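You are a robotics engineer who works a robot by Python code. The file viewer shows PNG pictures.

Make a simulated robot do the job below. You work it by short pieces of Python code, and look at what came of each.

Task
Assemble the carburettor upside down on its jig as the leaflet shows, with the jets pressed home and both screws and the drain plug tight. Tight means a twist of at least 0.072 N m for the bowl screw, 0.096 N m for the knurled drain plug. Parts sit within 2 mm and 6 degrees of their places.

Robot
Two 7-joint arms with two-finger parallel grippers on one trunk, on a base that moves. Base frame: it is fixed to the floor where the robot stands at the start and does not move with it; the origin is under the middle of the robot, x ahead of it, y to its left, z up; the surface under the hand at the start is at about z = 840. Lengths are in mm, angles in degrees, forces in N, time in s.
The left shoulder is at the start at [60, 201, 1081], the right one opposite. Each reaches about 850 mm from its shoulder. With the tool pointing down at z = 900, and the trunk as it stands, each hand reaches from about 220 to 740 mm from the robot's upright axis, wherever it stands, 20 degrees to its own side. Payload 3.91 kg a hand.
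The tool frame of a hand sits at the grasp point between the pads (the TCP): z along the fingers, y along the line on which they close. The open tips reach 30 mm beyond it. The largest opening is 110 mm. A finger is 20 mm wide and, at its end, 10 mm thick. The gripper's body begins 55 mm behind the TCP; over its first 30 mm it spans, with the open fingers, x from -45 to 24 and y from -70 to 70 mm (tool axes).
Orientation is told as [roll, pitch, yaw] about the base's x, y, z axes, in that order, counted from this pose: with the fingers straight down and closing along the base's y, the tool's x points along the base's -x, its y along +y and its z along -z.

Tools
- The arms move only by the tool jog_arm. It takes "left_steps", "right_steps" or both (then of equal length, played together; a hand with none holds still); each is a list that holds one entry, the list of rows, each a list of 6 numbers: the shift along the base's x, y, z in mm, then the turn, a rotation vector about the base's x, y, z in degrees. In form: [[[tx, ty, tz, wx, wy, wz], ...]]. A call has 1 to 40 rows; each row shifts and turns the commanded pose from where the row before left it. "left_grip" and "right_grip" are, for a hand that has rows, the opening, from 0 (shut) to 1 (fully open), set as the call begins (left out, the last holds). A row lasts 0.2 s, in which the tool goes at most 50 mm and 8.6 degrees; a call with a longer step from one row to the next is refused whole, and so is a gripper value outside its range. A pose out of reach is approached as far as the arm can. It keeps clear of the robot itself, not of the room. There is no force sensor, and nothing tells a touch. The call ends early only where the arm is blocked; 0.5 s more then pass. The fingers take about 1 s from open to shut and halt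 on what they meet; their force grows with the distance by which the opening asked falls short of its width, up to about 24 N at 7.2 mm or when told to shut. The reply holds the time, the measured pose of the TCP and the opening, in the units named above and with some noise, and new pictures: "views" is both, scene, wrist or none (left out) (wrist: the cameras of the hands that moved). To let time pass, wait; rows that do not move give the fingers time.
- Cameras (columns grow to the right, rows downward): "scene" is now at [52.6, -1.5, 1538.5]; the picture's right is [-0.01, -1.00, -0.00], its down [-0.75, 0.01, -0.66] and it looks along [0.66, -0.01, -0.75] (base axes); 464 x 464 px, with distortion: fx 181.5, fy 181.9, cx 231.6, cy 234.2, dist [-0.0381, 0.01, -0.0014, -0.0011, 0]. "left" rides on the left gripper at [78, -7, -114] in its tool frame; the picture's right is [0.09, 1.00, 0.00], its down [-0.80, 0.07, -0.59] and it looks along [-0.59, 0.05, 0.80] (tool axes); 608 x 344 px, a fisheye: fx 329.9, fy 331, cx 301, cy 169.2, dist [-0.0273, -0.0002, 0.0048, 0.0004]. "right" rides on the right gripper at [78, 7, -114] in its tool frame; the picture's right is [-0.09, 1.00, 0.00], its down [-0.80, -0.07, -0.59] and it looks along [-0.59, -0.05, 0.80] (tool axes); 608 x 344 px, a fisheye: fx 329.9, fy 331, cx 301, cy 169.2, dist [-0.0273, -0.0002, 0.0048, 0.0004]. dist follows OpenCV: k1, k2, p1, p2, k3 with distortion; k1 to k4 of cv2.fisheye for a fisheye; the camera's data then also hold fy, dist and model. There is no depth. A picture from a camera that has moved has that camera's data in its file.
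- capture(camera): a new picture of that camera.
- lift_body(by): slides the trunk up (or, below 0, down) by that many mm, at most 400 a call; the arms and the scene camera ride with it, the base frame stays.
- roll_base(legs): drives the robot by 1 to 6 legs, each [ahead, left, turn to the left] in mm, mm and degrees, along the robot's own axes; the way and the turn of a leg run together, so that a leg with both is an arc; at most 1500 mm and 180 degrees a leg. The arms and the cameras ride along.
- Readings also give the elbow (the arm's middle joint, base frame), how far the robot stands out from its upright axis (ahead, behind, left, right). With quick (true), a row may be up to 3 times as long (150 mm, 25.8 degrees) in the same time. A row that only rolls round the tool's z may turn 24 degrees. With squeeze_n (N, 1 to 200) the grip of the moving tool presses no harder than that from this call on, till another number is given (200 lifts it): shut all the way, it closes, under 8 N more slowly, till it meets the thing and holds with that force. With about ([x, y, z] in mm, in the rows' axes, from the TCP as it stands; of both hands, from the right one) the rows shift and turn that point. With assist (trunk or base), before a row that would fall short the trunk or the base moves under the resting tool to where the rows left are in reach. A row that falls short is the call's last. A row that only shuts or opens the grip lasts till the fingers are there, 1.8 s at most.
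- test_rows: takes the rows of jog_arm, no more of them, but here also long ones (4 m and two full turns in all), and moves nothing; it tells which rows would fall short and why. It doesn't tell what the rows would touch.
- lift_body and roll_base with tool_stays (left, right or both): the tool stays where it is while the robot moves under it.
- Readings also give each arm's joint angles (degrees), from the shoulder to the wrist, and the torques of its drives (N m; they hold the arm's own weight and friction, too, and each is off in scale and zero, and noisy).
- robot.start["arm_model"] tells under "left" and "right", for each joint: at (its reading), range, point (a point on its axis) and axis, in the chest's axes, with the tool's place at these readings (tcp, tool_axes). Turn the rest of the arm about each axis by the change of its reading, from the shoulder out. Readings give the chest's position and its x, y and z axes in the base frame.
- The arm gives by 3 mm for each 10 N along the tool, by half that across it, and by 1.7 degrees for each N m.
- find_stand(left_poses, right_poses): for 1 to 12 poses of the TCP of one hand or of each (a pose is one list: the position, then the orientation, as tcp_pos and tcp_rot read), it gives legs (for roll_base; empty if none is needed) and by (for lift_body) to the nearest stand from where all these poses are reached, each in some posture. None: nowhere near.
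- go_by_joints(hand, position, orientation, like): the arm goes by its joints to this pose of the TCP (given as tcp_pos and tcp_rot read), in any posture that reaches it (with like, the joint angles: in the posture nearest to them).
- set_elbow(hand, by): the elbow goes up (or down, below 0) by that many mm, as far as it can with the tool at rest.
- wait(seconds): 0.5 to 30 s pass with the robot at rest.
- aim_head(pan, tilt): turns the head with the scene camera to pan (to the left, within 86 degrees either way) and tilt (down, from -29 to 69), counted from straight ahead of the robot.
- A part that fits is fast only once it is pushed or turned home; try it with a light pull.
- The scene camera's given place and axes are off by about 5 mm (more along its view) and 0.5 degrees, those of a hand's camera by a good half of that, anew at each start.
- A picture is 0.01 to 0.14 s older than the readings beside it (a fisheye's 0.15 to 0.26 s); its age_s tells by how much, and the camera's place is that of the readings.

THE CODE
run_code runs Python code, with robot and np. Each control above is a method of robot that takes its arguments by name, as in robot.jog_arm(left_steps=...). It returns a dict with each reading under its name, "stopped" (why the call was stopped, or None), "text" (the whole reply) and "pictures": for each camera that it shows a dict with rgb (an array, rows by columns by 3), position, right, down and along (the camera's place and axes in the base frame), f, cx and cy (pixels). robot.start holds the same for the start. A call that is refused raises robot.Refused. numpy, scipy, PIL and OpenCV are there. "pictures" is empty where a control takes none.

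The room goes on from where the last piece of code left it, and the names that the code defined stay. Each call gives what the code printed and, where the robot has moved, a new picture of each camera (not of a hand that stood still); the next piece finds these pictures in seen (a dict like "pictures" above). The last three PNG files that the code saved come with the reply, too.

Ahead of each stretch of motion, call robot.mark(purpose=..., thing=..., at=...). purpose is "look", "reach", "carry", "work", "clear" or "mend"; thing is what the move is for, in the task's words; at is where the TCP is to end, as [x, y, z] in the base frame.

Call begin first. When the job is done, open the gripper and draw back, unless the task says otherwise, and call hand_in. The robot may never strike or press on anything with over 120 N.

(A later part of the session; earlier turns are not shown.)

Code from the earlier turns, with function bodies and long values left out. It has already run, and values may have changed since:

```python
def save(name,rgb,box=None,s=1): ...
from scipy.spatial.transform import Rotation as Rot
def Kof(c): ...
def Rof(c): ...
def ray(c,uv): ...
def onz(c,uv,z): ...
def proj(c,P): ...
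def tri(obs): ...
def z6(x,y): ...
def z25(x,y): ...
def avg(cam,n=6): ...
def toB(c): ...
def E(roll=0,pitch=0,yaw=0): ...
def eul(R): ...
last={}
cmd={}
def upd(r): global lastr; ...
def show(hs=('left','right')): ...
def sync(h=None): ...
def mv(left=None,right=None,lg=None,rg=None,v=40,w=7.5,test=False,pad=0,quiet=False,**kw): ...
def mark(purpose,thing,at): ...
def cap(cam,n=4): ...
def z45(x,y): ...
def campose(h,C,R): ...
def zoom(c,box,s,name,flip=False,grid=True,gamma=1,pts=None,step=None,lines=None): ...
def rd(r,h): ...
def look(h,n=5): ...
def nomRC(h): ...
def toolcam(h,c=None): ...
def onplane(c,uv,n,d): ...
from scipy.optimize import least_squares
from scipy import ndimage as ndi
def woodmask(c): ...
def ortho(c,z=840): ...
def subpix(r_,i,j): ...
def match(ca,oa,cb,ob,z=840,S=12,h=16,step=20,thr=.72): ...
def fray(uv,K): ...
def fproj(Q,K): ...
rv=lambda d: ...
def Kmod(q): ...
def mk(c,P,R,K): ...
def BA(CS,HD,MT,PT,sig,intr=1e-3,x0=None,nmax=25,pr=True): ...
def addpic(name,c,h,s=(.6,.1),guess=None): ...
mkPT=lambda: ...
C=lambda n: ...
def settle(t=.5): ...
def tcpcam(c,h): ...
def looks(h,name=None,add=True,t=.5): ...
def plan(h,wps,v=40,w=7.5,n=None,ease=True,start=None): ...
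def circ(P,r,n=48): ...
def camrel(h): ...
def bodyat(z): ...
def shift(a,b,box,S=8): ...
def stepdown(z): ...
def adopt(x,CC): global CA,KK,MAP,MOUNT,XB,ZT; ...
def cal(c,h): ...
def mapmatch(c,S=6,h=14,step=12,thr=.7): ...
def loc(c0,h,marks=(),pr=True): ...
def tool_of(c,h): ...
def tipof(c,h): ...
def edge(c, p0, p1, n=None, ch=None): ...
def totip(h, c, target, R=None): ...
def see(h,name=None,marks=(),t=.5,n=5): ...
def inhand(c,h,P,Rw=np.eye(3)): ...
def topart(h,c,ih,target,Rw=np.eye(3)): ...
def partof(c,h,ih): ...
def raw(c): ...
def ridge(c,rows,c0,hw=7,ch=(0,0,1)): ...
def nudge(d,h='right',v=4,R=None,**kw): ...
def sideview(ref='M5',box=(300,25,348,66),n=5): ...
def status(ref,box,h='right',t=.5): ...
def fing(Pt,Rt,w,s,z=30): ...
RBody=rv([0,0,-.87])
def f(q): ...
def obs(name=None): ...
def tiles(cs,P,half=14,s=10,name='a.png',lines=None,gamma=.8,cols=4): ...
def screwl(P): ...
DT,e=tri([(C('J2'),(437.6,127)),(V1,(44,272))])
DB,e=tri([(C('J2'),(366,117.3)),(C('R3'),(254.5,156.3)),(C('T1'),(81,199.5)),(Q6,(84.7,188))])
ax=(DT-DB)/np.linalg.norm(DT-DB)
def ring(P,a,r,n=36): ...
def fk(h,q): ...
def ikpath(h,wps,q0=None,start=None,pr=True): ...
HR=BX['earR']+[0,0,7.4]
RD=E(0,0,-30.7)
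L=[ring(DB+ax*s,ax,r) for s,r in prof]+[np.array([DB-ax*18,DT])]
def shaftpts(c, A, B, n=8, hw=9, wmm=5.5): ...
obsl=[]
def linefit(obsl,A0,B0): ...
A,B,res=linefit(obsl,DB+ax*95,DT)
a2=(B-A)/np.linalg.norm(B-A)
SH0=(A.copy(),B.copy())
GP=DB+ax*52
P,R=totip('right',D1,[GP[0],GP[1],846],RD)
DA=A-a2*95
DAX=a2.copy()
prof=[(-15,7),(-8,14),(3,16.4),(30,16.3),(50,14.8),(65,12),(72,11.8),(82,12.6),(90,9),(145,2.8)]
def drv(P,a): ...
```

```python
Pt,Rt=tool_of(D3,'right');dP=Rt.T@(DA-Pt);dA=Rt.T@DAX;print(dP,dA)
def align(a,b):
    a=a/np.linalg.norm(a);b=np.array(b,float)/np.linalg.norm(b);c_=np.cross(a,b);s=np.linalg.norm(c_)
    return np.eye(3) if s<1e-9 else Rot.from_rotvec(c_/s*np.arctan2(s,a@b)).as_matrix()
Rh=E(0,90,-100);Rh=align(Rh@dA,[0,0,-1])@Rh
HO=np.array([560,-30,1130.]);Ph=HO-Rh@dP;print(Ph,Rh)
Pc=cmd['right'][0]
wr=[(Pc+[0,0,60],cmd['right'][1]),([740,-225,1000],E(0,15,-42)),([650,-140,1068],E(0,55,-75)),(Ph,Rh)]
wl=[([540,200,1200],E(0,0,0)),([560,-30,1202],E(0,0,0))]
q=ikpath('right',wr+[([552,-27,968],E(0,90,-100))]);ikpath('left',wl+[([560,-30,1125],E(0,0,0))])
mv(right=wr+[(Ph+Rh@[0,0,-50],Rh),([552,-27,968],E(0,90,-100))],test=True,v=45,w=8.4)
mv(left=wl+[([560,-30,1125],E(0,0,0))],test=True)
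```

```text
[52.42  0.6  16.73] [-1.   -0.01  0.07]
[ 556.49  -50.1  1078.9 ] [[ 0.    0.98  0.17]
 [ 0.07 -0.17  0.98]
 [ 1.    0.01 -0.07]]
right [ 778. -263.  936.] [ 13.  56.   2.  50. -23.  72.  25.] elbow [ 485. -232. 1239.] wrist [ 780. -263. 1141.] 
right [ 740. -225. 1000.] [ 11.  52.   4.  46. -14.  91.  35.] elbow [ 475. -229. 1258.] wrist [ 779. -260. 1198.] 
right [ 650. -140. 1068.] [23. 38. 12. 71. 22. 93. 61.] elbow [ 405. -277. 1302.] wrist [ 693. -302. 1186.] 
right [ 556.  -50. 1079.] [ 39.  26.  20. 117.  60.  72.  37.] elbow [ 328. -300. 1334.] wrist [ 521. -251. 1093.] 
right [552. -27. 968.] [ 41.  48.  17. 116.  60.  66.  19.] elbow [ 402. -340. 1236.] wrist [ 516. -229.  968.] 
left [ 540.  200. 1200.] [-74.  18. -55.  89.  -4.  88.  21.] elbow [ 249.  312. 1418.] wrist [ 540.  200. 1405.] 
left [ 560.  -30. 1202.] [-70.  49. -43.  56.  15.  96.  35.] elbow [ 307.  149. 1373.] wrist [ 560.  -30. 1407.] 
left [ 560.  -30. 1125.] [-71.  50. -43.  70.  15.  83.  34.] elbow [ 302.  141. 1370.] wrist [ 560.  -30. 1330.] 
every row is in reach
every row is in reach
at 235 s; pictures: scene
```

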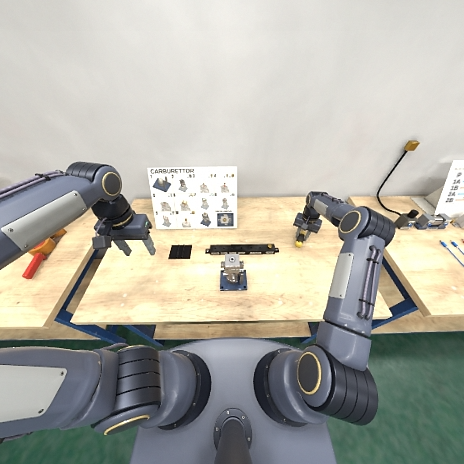

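```python
mark('carry','screwdriver',Ph)
mv(right=[(Pc+[0,0,35],None)],v=12,quiet=True)
D4=status(D3,(280,10,320,46))
s_=shift(D3,D4,(280,10,320,46));s2=shift(D3,D4,(290,150,325,175));print(s_,s2)
if np.abs(s_[:2]).max()<4 and s_[2]>.5:
    mv(left=wl,right=wr,lg=52,v=30,w=6)
    see('right','D5');see('left','D6',t=0)
    print(shift(D3,D5,(280,10,320,46)),shift(D3,D5,(290,150,325,175)))
```

```text
tip [ 774.64 -258.56  882.25] [ -0.16   0.24 -30.43] cmd-true [ 3.53 -4.84 -1.26] slip [0.41 0.47 0.97] w 31.1 tau [-7.96, -18.57, 2.44, -5.16, 0.12, 0.01, 0.04]
[0.41 0.47 0.97] [ 0.06 -0.    1.  ]
t 242.3 stopped None base [175.2, 62.5, -12.5] chest [172.8, 61.7, 1080.5]
left [ 556.41  -31.3  1203.1 ] [0.2 0.  0. ] w 51.7 | err [-3.59 -1.3   1.1 ] [ 0.2 -0.   0. ]
   q [-70.1, 48.4, -43.6, 56.6, 14.5, 96.6, 35.3] tau [-2.43, -10.29, -2.35, -6.32, 0.0, 0.02, -0.03]
right [ 554.71  -50.01 1078.4 ] [  7.1  85.7 -93. ] w 31.2 | err [-1.78  0.09 -0.5 ] [-0.17  0.2  -0.11]
   q [38.3, 25.9, 19.5, 117.6, 60.9, 71.4, 37.1] tau [-4.82, -11.03, 4.01, -2.27, 0.93, 1.0, 0.02]
loc right 95 d [-0.67  1.8   1.14  0.15 -0.11 -0.04] sd [0.48 0.26 0.29 0.04 0.03 0.04] rms 0.2
right tip [ 561.03  -19.74 1077.09] [  9.68  85.81 -90.4 ] w 31.2
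loc left 704 d [ 0.63  2.87 -0.52  0.02  0.05 -0.03] sd [0.11 0.08 0.06 0.01 0.01 0.  ] rms 0.27
left tip [ 558.8   -28.56 1173.69] [0.21 0.01 0.  ] w 51.7
[-0.3   0.29  0.96] [ 0.31 -0.05  0.96]
at 243 s; pictures: scene, right, left
```

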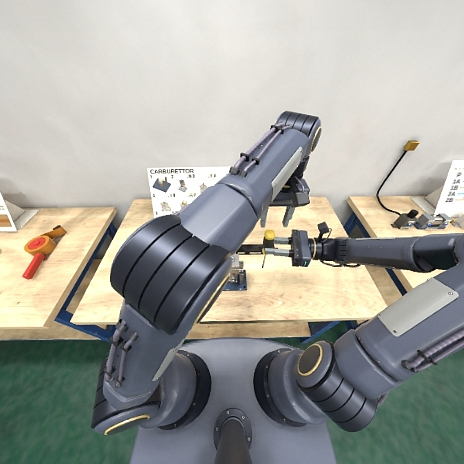

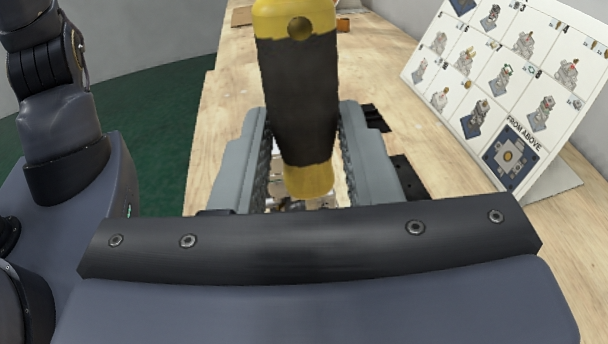

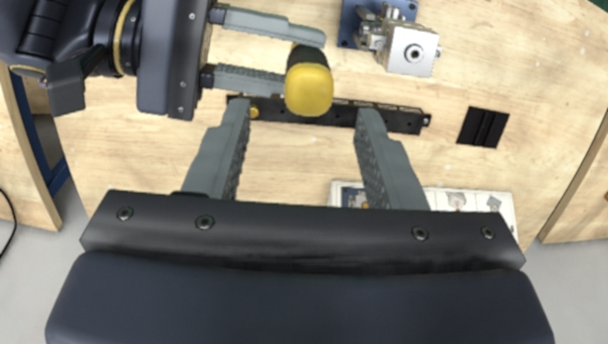

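```python
Pt,Rt=tool_of(D5,'right');P0=Pt+Rt@dP;a0=Rt@dA;print(P0,a0)
zoom(D6,(255,0,365,135),8,'a.png',lines=[proj(D6,l) for l in drv(P0,a0)])
zoom(D6,(255,0,365,135),8,'b.png',gamma=.7)
```

```text
[ 559.32  -29.04 1130.33] [-0. -0. -1.]
at 243 s; pictures: a.png, b.png
```

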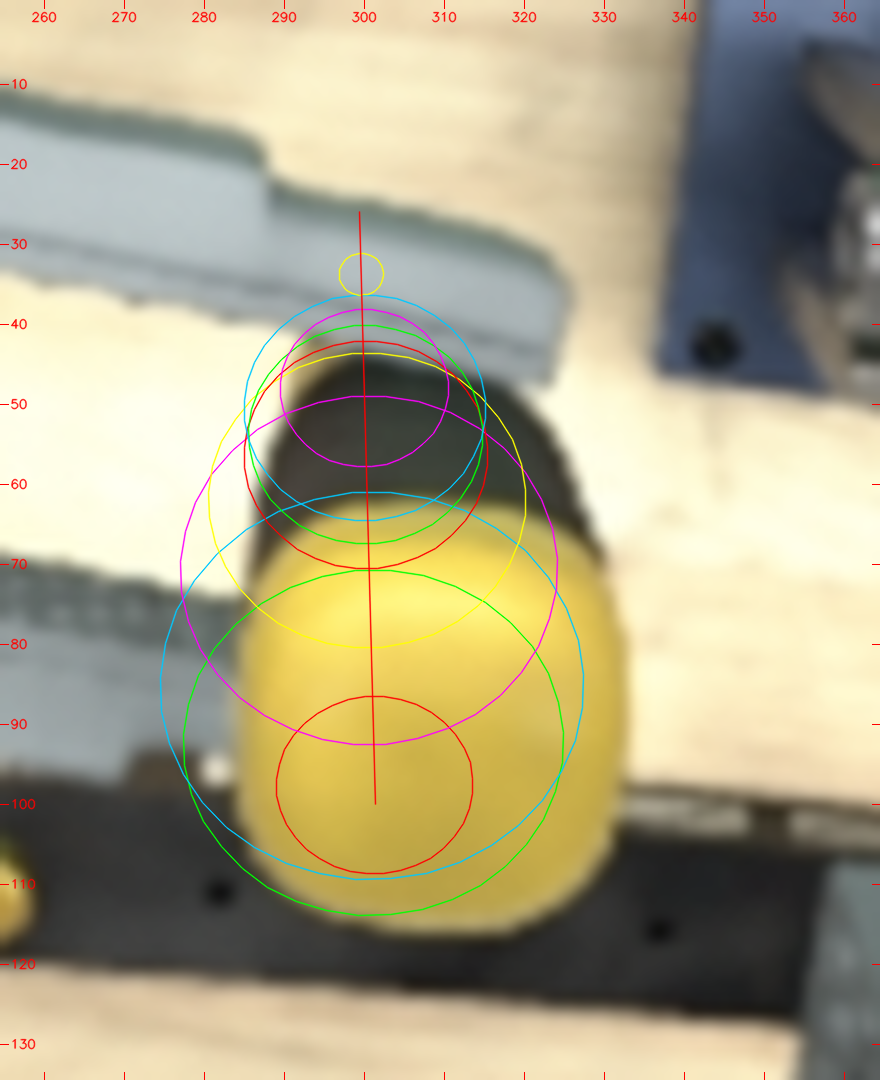

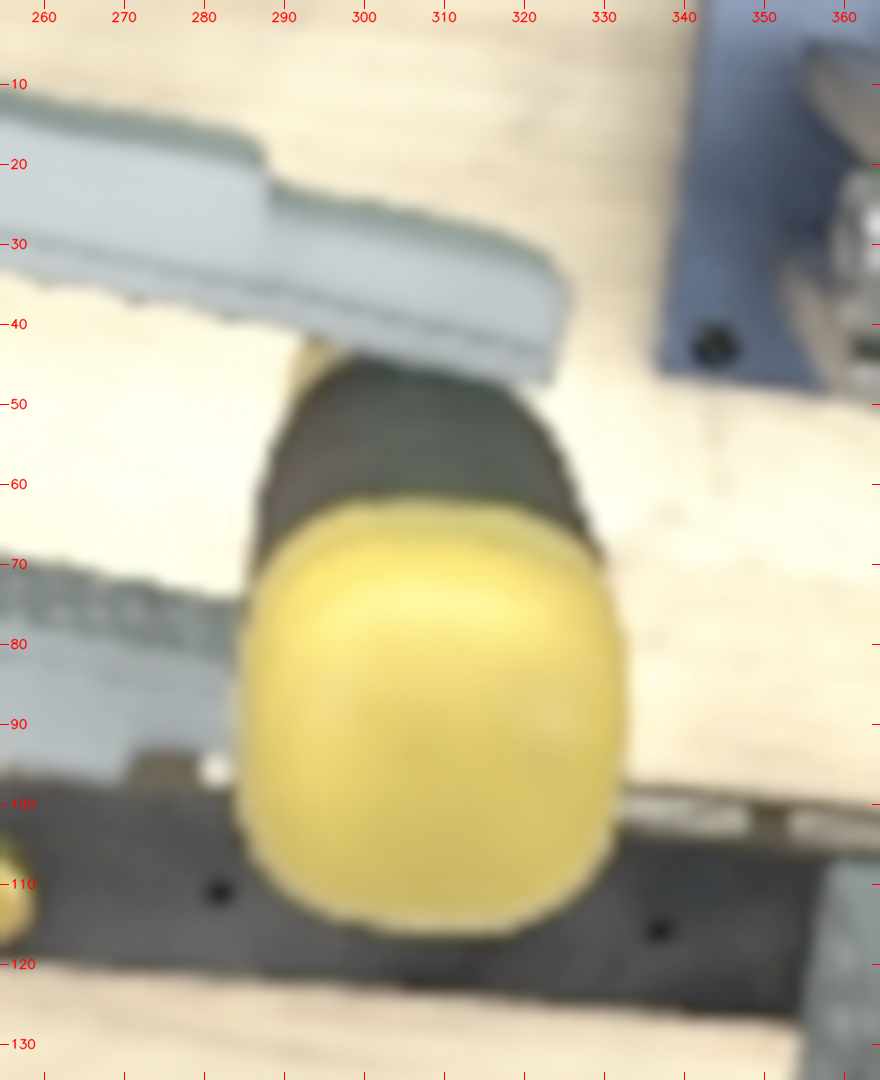

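```python
Pt,Rt=tool_of(D5,'right')
def fbox(Pt,Rt,w,s): return Pt+np.array([[10,s*w/2,-20],[10,s*w/2,30],[10,s*(w/2+10),30],[10,s*(w/2+10),5]])@Rt.T
zoom(D6,(180,0,365,135),6,'a.png',lines=[proj(D6,fbox(Pt,Rt,31.2,s)) for s in(-1,1)]+[proj(D6,circ([561.2,87.5,1004.5],4.4))])
zoom(D6,(335,0,455,90),9,'b.png',lines=[proj(D6,circ([561.2,87.5,1004.5],4.4)),proj(D6,circ(HR+[0,0,6],4.2))])
Pl,Rl=tool_of(D6,'left');print(Pl,last['left'][0],Pt,last['right'][0])
print(onz(D6,(323.3,47.3),Pt[2]+10),fbox(Pt,Rt,31.2,-1))
```

```text
[ 558.8   -28.67 1203.69] [ 556.43  -31.4  1203.1 ] [ 555.78  -49.19 1079.25] [ 554.73  -50.11 1078.4 ]
[ 543.52  -14.27 1089.25] [[ 536.93  -65.38 1090.47]
 [ 545.68  -16.28 1086.87]
 [ 535.83  -14.54 1086.75]
 [ 531.46  -39.08 1088.55]]
at 243 s; pictures: a.png, b.png
```

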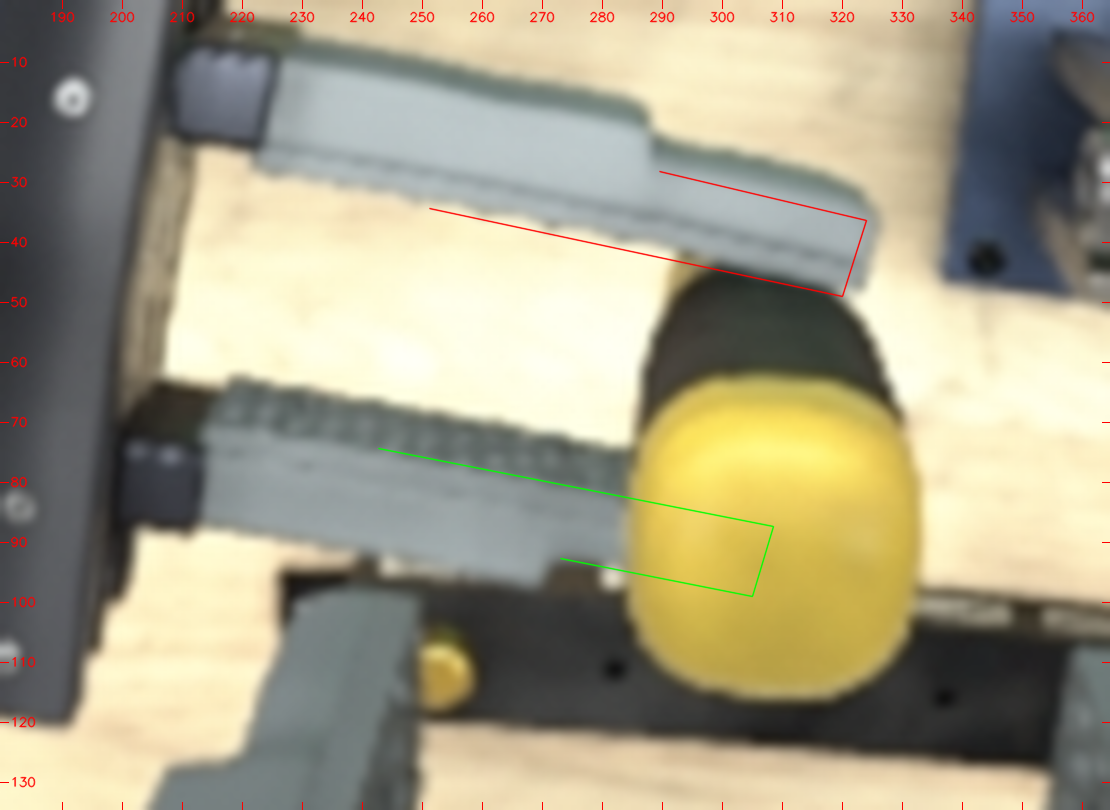

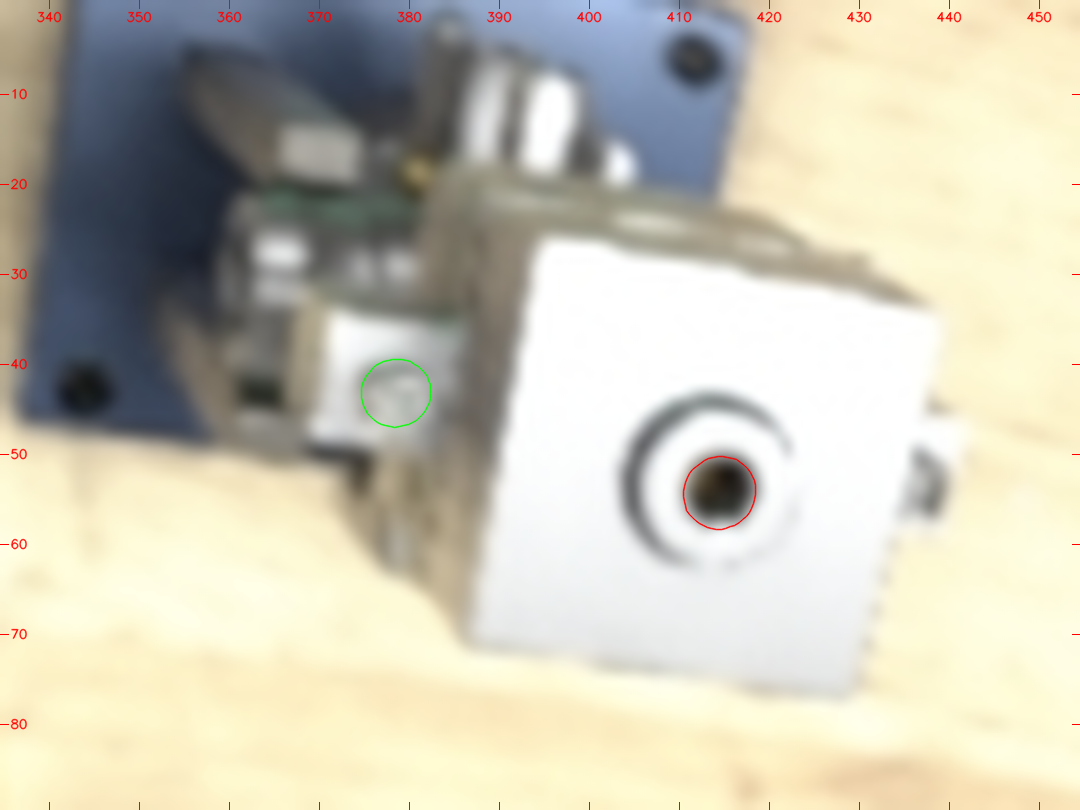

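```python
mark('reach','screwdriver',[559,-24.3,1127])
P,R=totip('left',D6,[559,-24.3,1097],E(0,0,0))
mv(left=[(P+[0,0,55],R),(P,R)],v=14,lg=46,quiet=True)
see('left','D7');see('right','D8',t=0)
zoom(D7,(230,30,380,215),6,'a.png',gamma=.8)
zoom(D8,(230,0,370,130),7,'b.png',gamma=.8)
```

```text
loc left 513 d [ 0.4   3.5  -0.75 -0.03 -0.01  0.02] sd [0.11 0.09 0.08 0.01 0.01 0.01] rms 0.17
left tip [ 559.5   -24.43 1097.19] [-0.09 -0.18  0.06] w 45.9
loc right 95 d [-0.71  1.89  1.21  0.14 -0.12 -0.04] sd [0.48 0.26 0.29 0.04 0.03 0.04] rms 0.21
right tip [ 560.98  -19.66 1077.14] [  9.67  85.8  -90.41] w 31.2
at 245 s; pictures: scene, left, a.png, b.png
```

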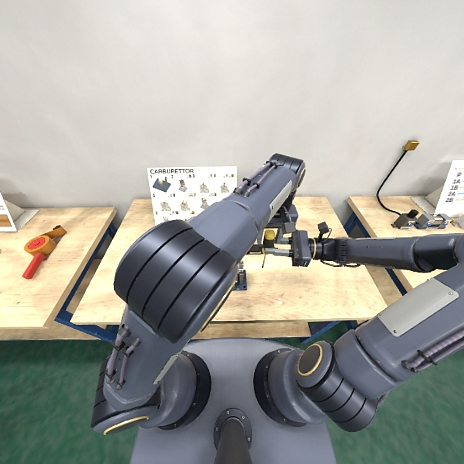

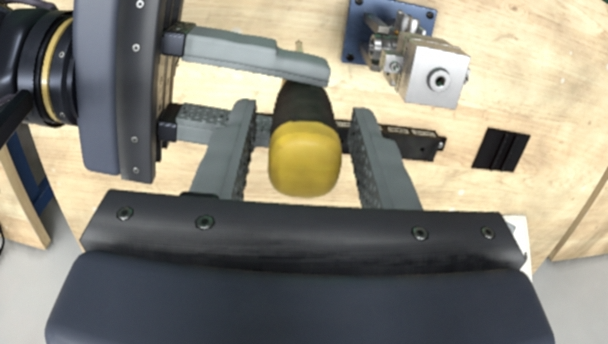

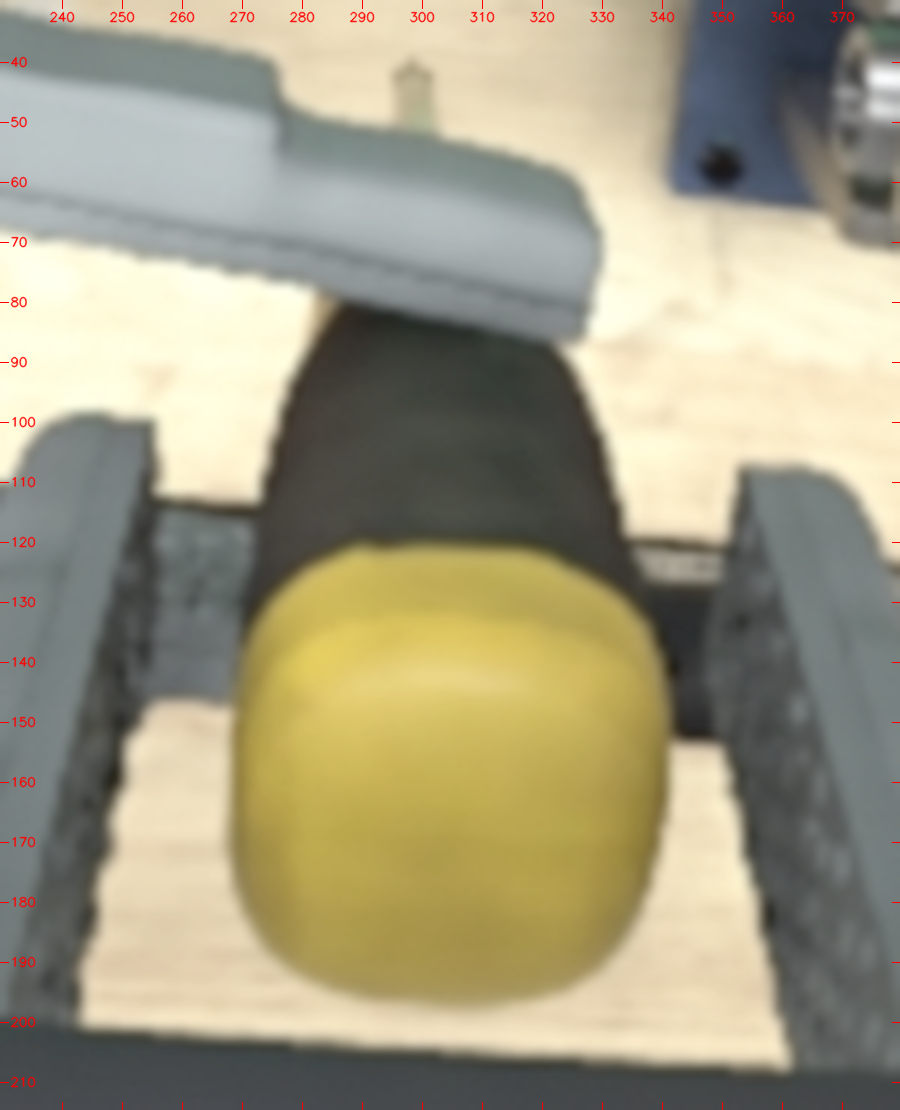

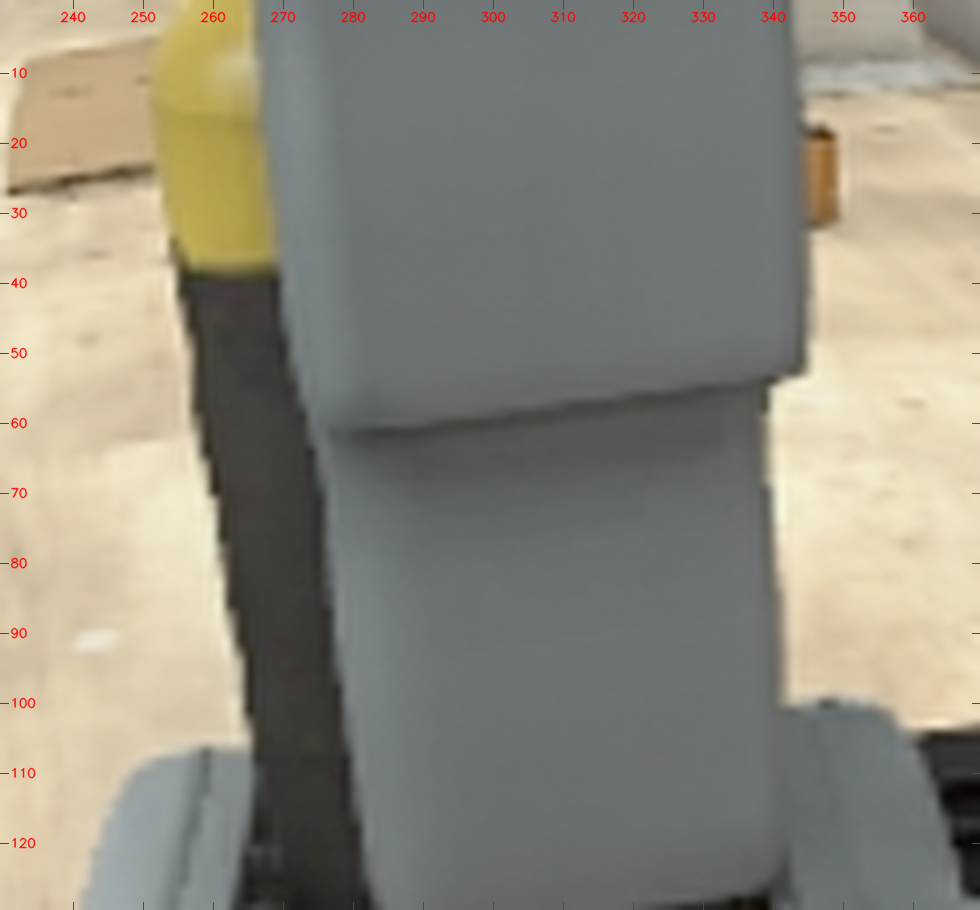

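```python
Pl,Rl=tool_of(D7,'left');w=45.9
def fedges(Pl,Rl,w,s,t=11.5):
    return [Pl+np.array([[x,s*(w/2+y),z] for z in (5,30)])@Rl.T for x in(-10,10) for y in (0,t)]
zoom(D8,(230,0,370,140),7,'b.png',gamma=.8,lines=[proj(D8,l) for l in fedges(Pl,Rl,w,-1)]+[proj(D8,np.array([Pl,Pl+30*Rl[:,2]]))])
for uv in [(276.5,75),(281,120),(339.3,75),(341.6,110)]:
    print(uv,onplane(D8,uv,[0,1,0],-24.4-23),onplane(D8,uv,[0,1,0],-24.4-34))
for r_ in (20,45,70,95):
    a=edge(D5,(245,r_),(272,r_));b=edge(D5,(325,r_),(350,r_))
    da,db=ray(D5,a),ray(D5,b);m=(da+db)/2;o=D5['position'];P=o+m*(-24.3-o[1])/m[1];print(r_,a,b,P,np.linalg.norm(P-o)*np.linalg.norm(da-db))
for r_ in (140,180,190):
    a=edge(D5,(270 if r_==140 else 276,r_),(290,r_));b=edge(D5,(326,r_),(338,r_))
    da,db=ray(D5,a),ray(D5,b);m=(da+db)/2;o=D5['position'];P=o+m*(-26-o[1])/m[1];print(r_,a,b,P,np.linalg.norm(P-o)*np.linalg.norm(da-db))
print('left axis',[proj(D7,Pl+Rl[:,2]*z) for z in(-20,0,30,100,180)])
print('tip',onz(D7,(298.4,39.7),1130-185.5))
for r_ in (95,110,150,170):
    a=edge(D7,(260,r_),(285,r_));b=edge(D7,(322,r_),(346,r_));print(r_,a,b,(a+b)/2)
```

```text
(276.5, 75) [ 548.72  -47.4  1115.8 ] [ 547.98  -58.4  1120.67]
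(281, 120) [ 548.24  -47.4  1097.32] [ 547.55  -58.4  1104.12]
(339.3, 75) [ 571.1   -47.4  1112.31] [ 568.03  -58.4  1117.55]
(341.6, 110) [ 571.73  -47.4  1097.43] [ 568.59  -58.4  1104.22]
20 [251.67  20.  ] [349.01  20.  ] [ 562.43  -24.3  1128.67] 38.367834166050315
45 [255.81  45.  ] [336.19  45.  ] [ 559.77  -24.3  1117.94] 32.636723083947025
70 [259.32  70.  ] [337.24  70.  ] [ 559.76  -24.3  1106.47] 32.82160524018705
95 [264.27  95.  ] [337.68  95.  ] [ 559.95  -24.3  1094.23] 32.262605384699896
140 [272.31 140.  ] [334.23 140.  ] [ 558.88  -26.   1071.01] 29.35783594441124
180 [280. 180.] [334.05 180.  ] [ 558.92  -26.   1045.21] 28.3039912157
190 [287. 190.] [332.4 190. ] [ 559.88  -26.   1037.65] 24.495802027529106
left axis [array([304.27, 185.33]), array([303.63, 154.75]), array([302.91, 120.57]), array([301.88,  72.28]), array([301.25,  42.79])]
tip [557.93 -27.42 944.5 ]
95 [277.38  95.  ] [327.2  95. ] [302.29  95.  ]
110 [273.04 110.  ] [331.96 110.  ] [302.5 110. ]
150 [268.14 150.  ] [341.41 150.  ] [304.78 150.  ]
170 [267.4 170. ] [339.78 170.  ] [303.59 170.  ]
at 245 s; pictures: b.png
```

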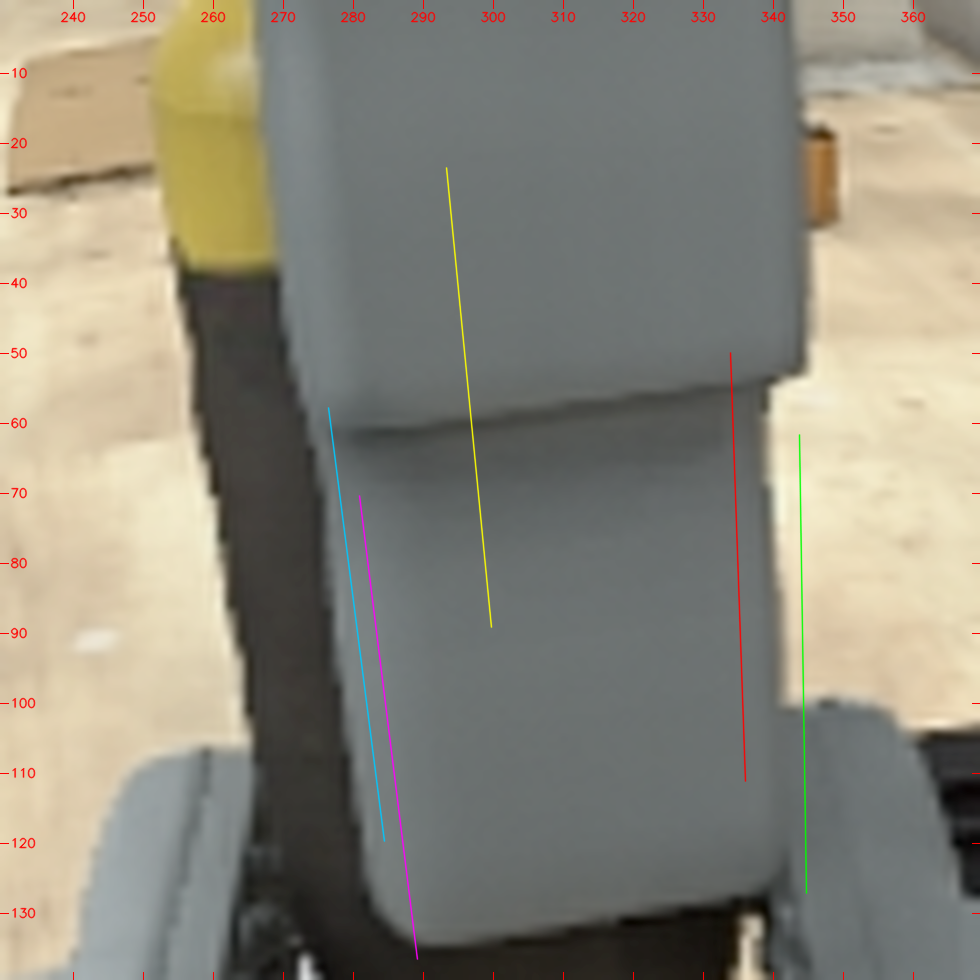

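```python
P,R=totip('left',D7,[559.7,-24.45,1095],E(-1.05,-.1,0))
mv(left=[(P,R)],v=2,quiet=True)
nudge([0,0,0],h='left',lg=0,squeeze_n=200)
see('left','D9');see('right','D10',t=0)
Pl,Rl=tool_of(D9,'left')
zoom(D9,(250,25,360,215),6,'a.png',gamma=.8,lines=[proj(D9,np.array([Pl+Rl[:,2]*z for z in(-20,0,30,100,180)]))])
print(shift(D8,D10,(248,20,264,45)))
HOL=cmd['left'];HOR=cmd['right']
```

```text
loc left 530 d [-0.15  4.03 -1.65 -0.02 -0.04  0.01] sd [0.11 0.08 0.07 0.01 0.01 0.01] rms 0.18
left tip [ 558.85  -24.61 1095.15] [-0.9   0.08  0.04] w 29.1
loc right 96 d [-0.8   1.88  1.09  0.14 -0.12 -0.06] sd [0.48 0.26 0.29 0.04 0.03 0.04] rms 0.2
right tip [ 560.95  -19.59 1076.86] [  9.05  85.78 -91.05] w 31.2
[-0.01 -0.07  1.  ]
at 248 s; pictures: scene, left, a.png
```

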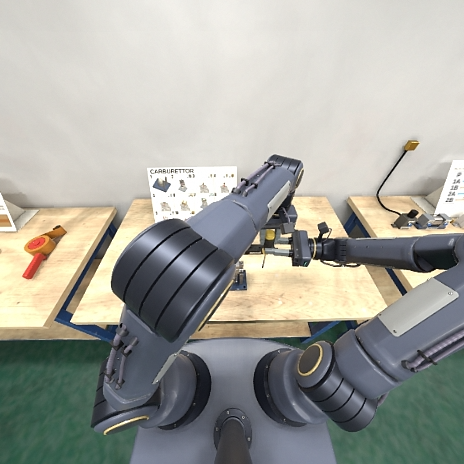

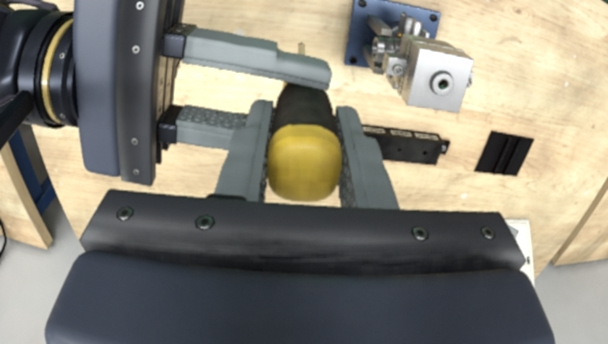

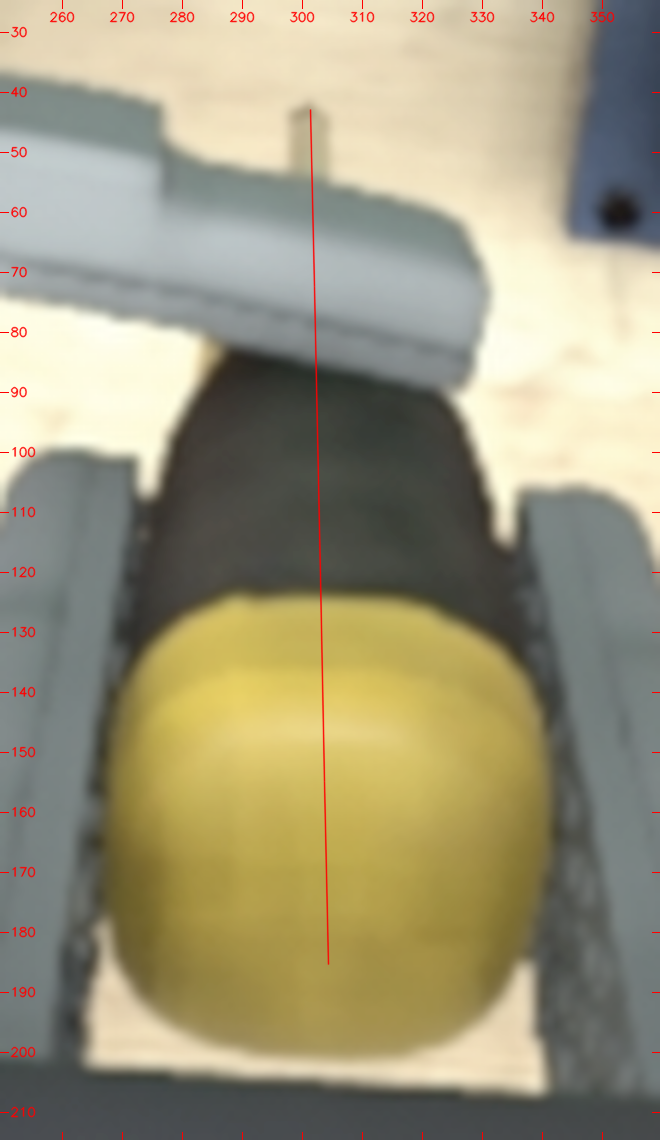

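```python
mark('clear','screwdriver',cmd['right'][0])
nudge([0,0,0],h='right',rg=90)
Y0=107
RO=(np.array([552,-28,968.]),E(0,90,-100))
Pl,Rl=tool_of(D9,'left');off=cmd['left'][0]-Pl;print(off)
T=np.array([560.3,53.2,993+180.5])+off
mark('carry','screwdriver',T)
Pr,Rr=cmd['right']
mv(left=[(cmd['left'][0]+[0,25,25],E(-.6,0,25)),(T+[0,-22,8],E(0,0,65)),(T,E(0,0,Y0))],right=[(Pr+[-2,-12,-10],Rr),(RO[0]+[0,-12,45],RO[1]),RO],v=25,w=8)
see('left','D11');see('right','D12',t=0)
zoom(D12,(270,0,380,110),9,'a.png',gamma=.8,lines=[proj(D12,circ(HR+[0,0,6],4.2))])
zoom(D11,(265,0,345,80),12,'b.png',gamma=.8,lines=[proj(D11,circ(HR+[0,0,6],4.2))])
```

```text
[ 1.54 -1.01 -2.04]
t 253.0 stopped None base [175.2, 62.5, -12.5] chest [172.9, 61.6, 1080.2]
left [ 560.51   51.38 1172.1 ] [  0.3  -0.4 107. ] w 29.1 | err [-1.33 -0.81  0.64] [0.29 0.4  0.  ]
   q [-81.0, 50.5, -73.2, 75.5, 28.1, 91.7, 121.0] tau [-2.0, -8.71, -4.59, -6.43, -0.1, 0.12, -0.04]
right [550.57 -27.69 966.4 ] [-113.    89.8  147. ] w 89.9 | err [-1.43  0.31 -1.6 ] [0.11 0.17 0.  ]
   q [40.9, 48.2, 17.7, 116.5, 60.4, 65.2, 18.9] tau [-5.31, -13.19, 4.61, 0.34, 0.47, 0.99, 0.09]
loc left 328 d [-1.86 -1.6  -2.23  0.14  0.03 -0.04] sd [0.23 0.15 0.13 0.02 0.02 0.01] rms 0.19
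left tip [ 559.97   53.07 1143.36] [  0.19  -0.49 106.81] w 29.1
loc right 109 d [ 0.48  3.25  1.49  0.09 -0.07 -0.07] sd [0.3  0.19 0.16 0.03 0.02 0.04] rms 0.21
right tip [556.33   3.17 968.1 ] [-146.15   89.79  113.84] w 89.9
at 253 s; pictures: scene, right, left, a.png, b.png
```

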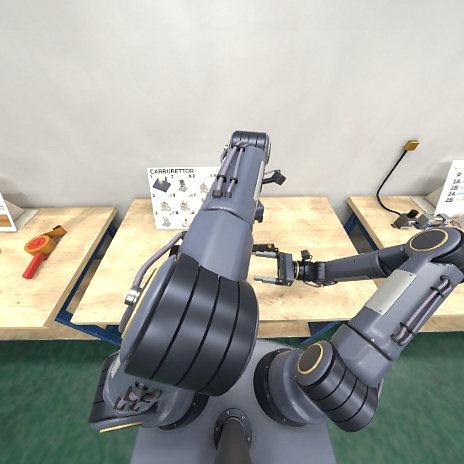

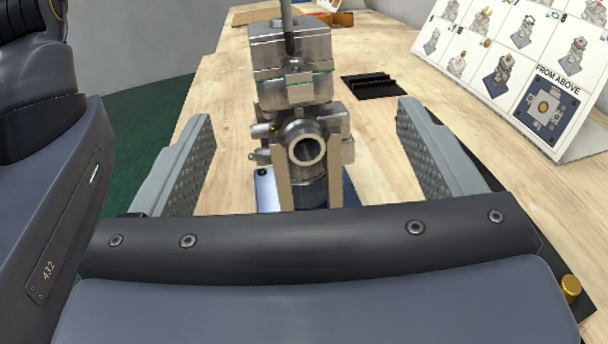

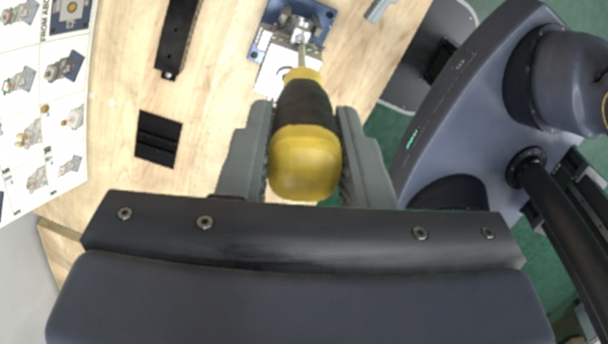

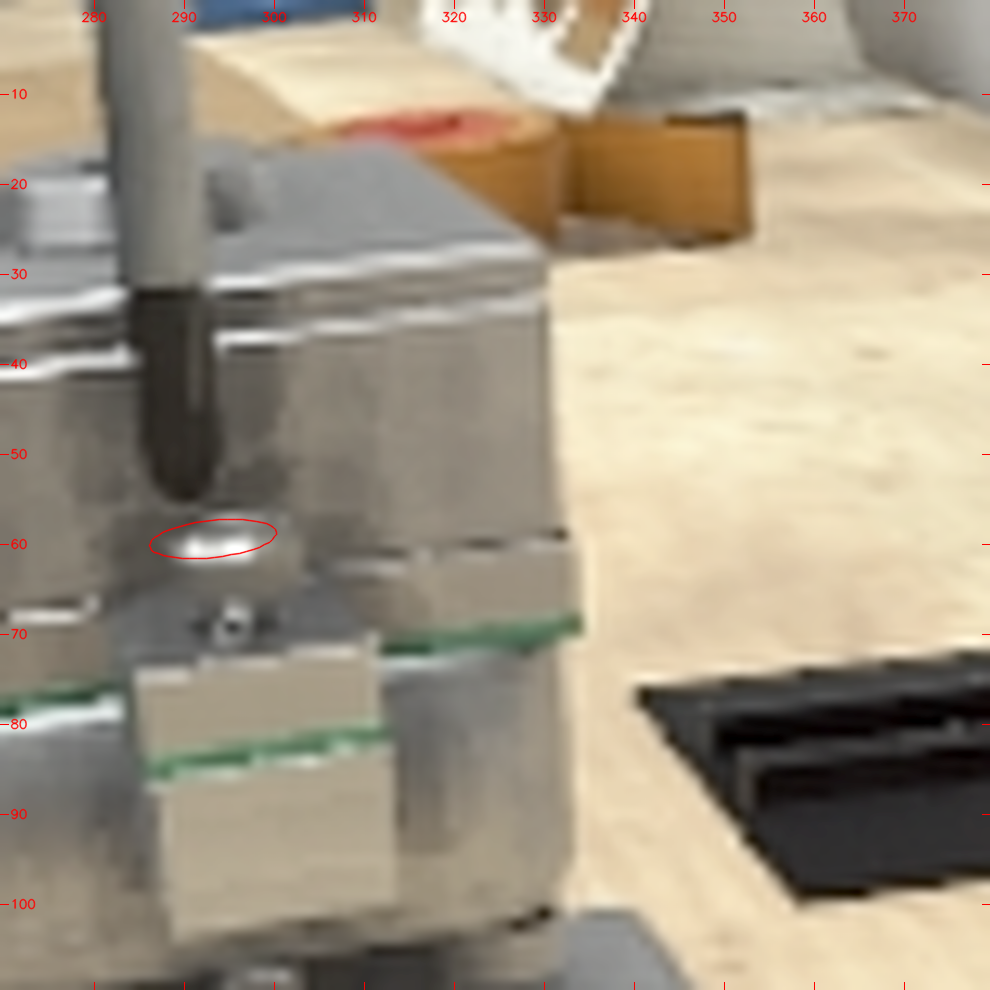

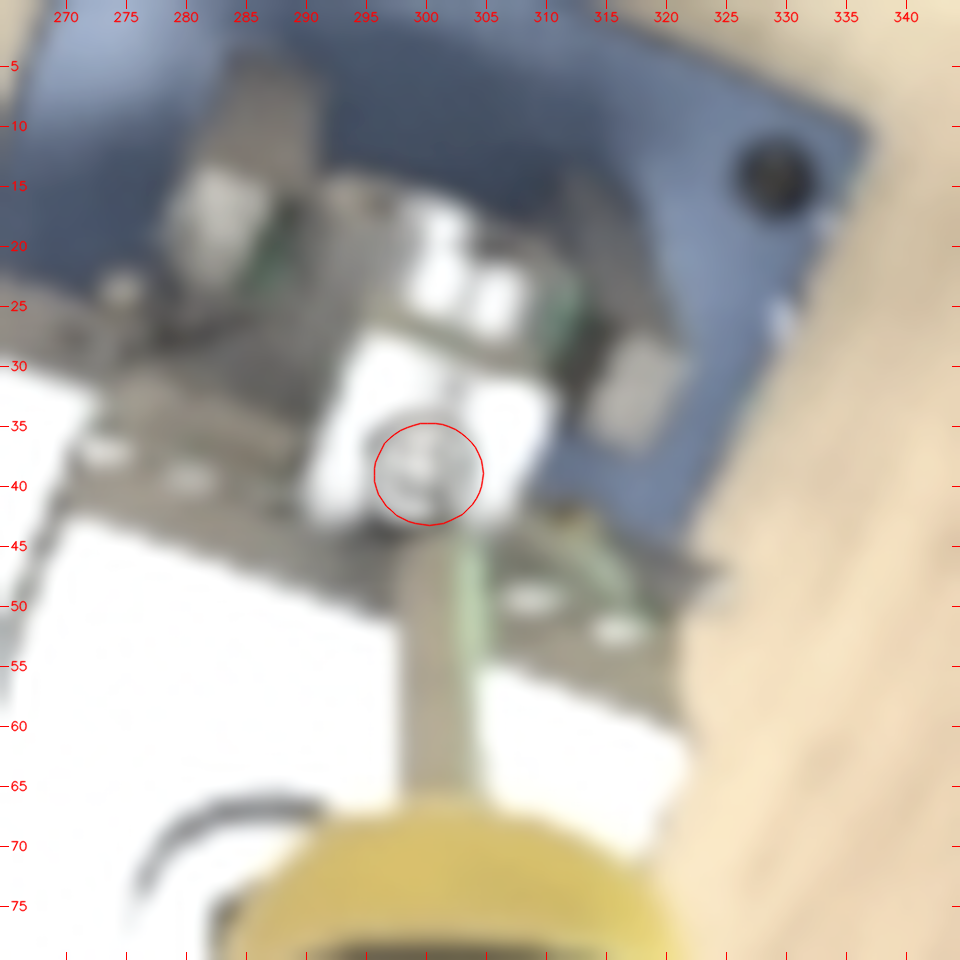

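```python
def anchor(c,X,uv):
    # shift camera sideways so that known point X lands on pixel uv
    R=Rof(c);d=np.linalg.norm(np.array(X)-c['position']);c2=c
    for i in range(3):
        s=np.array(uv,float)-proj(c2,X);r_=ray(c2,uv);r0=ray(c2,proj(c2,X))
        c2=dict(c2);c2['position']=c2['position']+(r0-r_)*d
    return c2
ear=lambda s,z:[np.array([561.0,87.65,0])+RBody@np.array([x,s*42,0])+[0,0,z] for x in(-8,8)]
print([proj(D12,p) for p in ear(-1,978.2)],[proj(D12,p) for p in ear(-1,971.4)])
zoom(D12,(275,25,320,90),16,'a.png',gamma=.7)
zoom(D9,(288,32,314,60),24,'b.png',gamma=1.2)
zoom(D11,(286,24,314,56),24,'c.png',gamma=1.)
print(shift(D9,D11,(275,115,335,135)))
```

```text
[array([282.59,  74.62]), array([309.72,  70.72])] [array([283.93,  85.33]), array([310.66,  81.4 ])]
[0.84 0.05 0.99]
at 253 s; pictures: a.png, b.png, c.png
```

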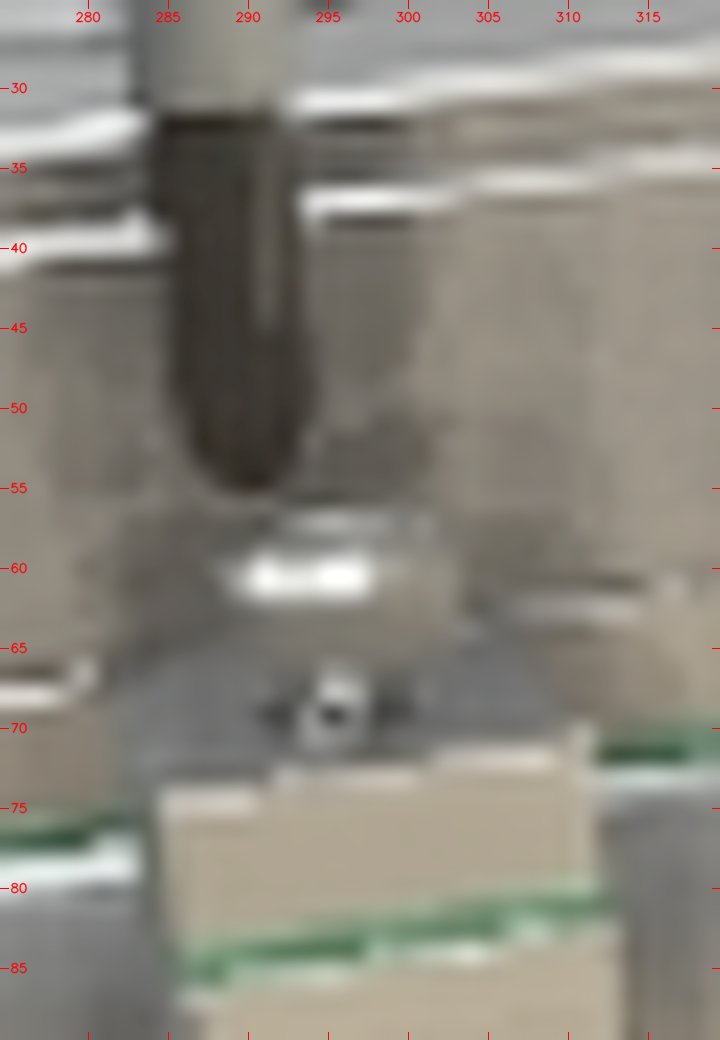

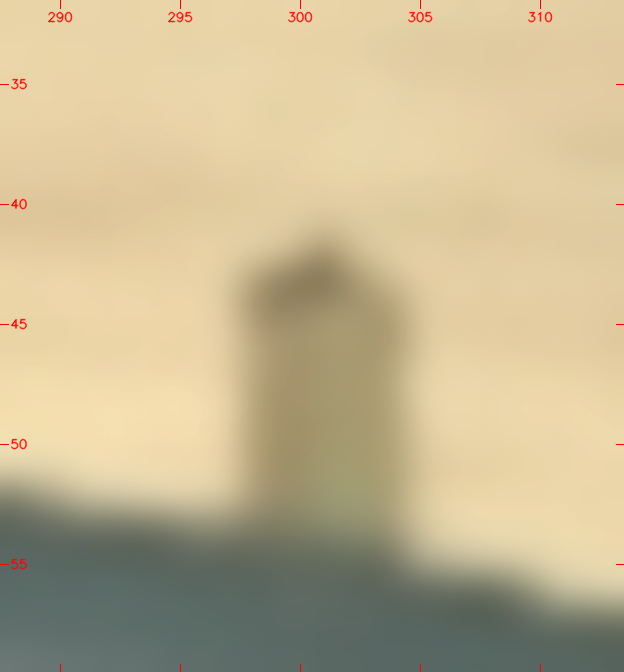

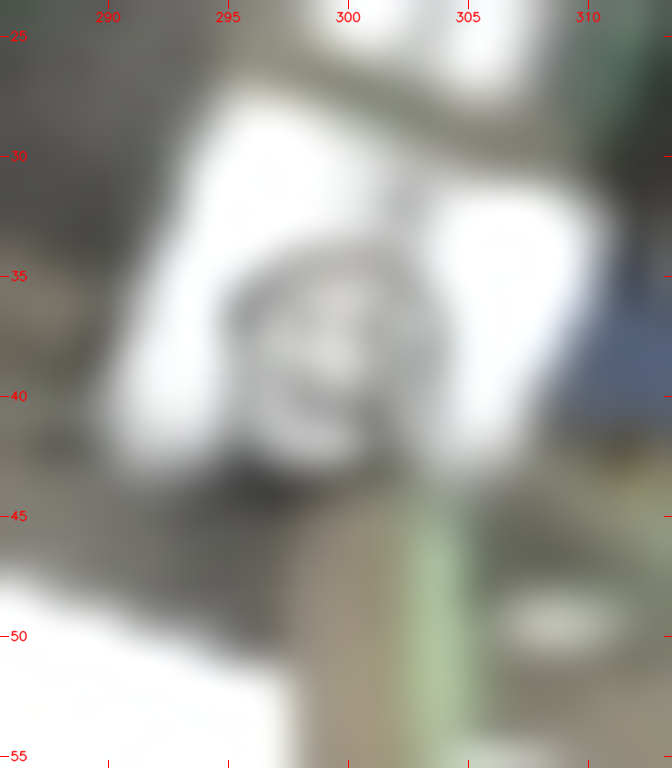

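```python
Em=np.mean(ear(-1,978.2),0)
cR=anchor(D12,Em,(297.8,72.25))
SR=np.array([HR[0],HR[1],984.2])
print('screw top in right',proj(cR,SR),'hole',proj(cR,HR))
cL=anchor(D11,SR,(299.5,38.7))
def near(c,P,r=2.85):
    d=c['position']-P;d[2]=0;return P+r*d/np.linalg.norm(d)
s=least_squares(lambda P:np.r_[proj(cR,near(cR,P))-[287.8,31.2],proj(cL,near(cL,P))-[301.3,44]],[558,53,1000.]);Pb=s.x;print(Pb,s.fun)
Ptip=onplane(cR,(290.2,55.2),[0,1,0],Pb[1]);print('tip',Ptip)
Pl,Rl=tool_of(cL,'left');print(Pl,Rl.T@(Pb-Pl),Rl.T@(Ptip-Pl))
zoom(cR,(275,25,320,90),16,'a.png',gamma=.7,lines=[proj(cR,l) for l in [circ(SR,3.5),circ(SR-[0,0,.8],4.3),circ(SR-[0,0,4],4.3),circ(HR,2.9),circ(Pb,2.85)]])
```

```text
screw top in right [294.72  58.97] hole [295.72  68.32]
[ 558.18   55.6  1002.05] [-0.32 -0.01 -0.44 -0.26]
tip [558.2  55.6 986.3]
[ 559.4    52.89 1173.44] [ -1.48  -0.19 171.41] [ -1.34  -0.26 187.16]
at 253 s; pictures: a.png
```

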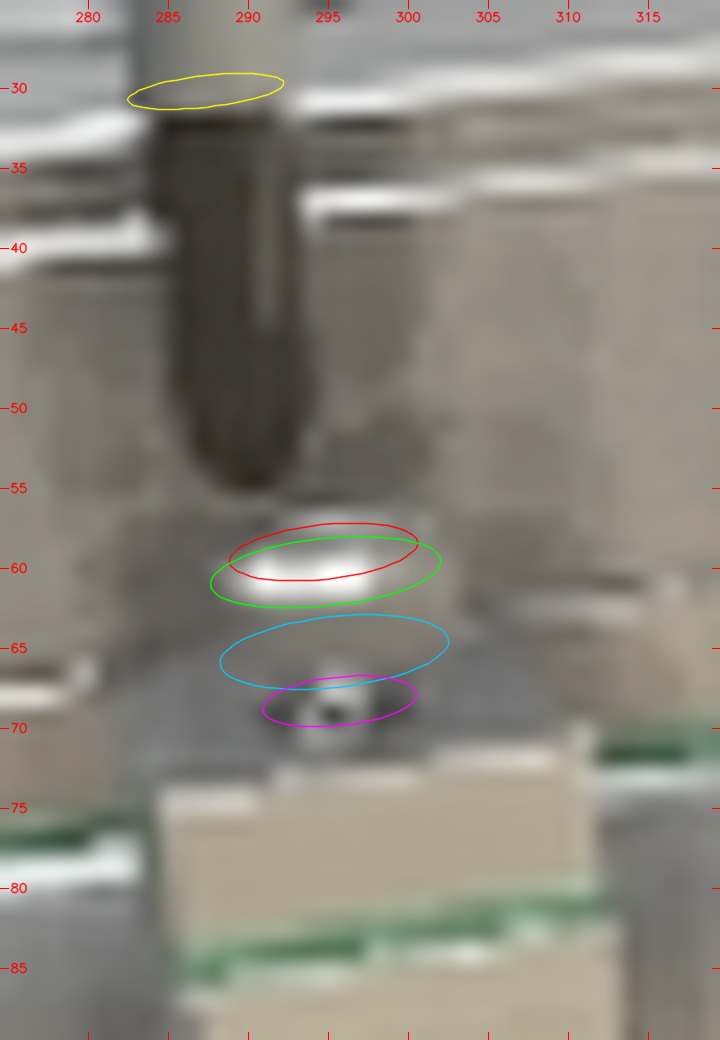

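```python
TIP=np.array([-1.4,-.2,187.2])
mark('work','first bowl screw',cmd['left'][0]+[2.3,-2.3,-4])
nudge([2.3,-2.3,-.5],h='left',v=2)
def drvsee(name=None,t=.5,box=(275,20,320,80),s=14,left=True):
    if t: settle(t)
    r_=look('right',5);c=dict(cR);c['rgb']=r_['rgb'];sh=shift(cR,c,(283,70,316,92))
    c=anchor(c,Em,np.array((297.8,72.25))+sh[:2])
    l=loc(look('left',3),'left',pr=False);Pl,Rl=tool_of(l,'left');Tp=Pl+Rl@TIP
    b=shift(cR,c,(281,27,295,36),S=14);b[:2]-=sh[:2]
    print('ear shift',sh,'| band shift',b,'| tip by left',Tp,'axis',Pl+Rl[:,2]*187.2,eul(Rl),'cmd-true',cmd['left'][0]-Pl,'slip',shift(D11,l,(275,115,335,135)),'w',l['w'],'J7',lastr['left_joint angles'][6],'tau',lastr['left_joint torques'])
    if name: globals()[name]=(c,l)
    zoom(c,box,s,'a.png',gamma=.7)
    return c,l
c,l=drvsee('K1')
zoom(l,(286,24,314,56),20,'b.png');print(tool_of(D11,'left')[0]+tool_of(D11,'left')[1]@TIP)
```

```text
ear shift [0.1  0.06 0.97] | band shift [ 4.21 -0.14  0.87] | tip by left [561.15  52.87 985.38] axis [561.36  51.47 985.37] [  0.17  -0.46 106.76] cmd-true [ 1.8 -0.3 -1.6] slip [-0.13  0.    1.  ] w 29.1 J7 121.1 tau [-2.2, -8.86, -4.94, -6.14, 0.01, 0.05, 0.0]
[558.87  55.6  986.18]
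at 255 s; pictures: scene, left, a.png, b.png
```

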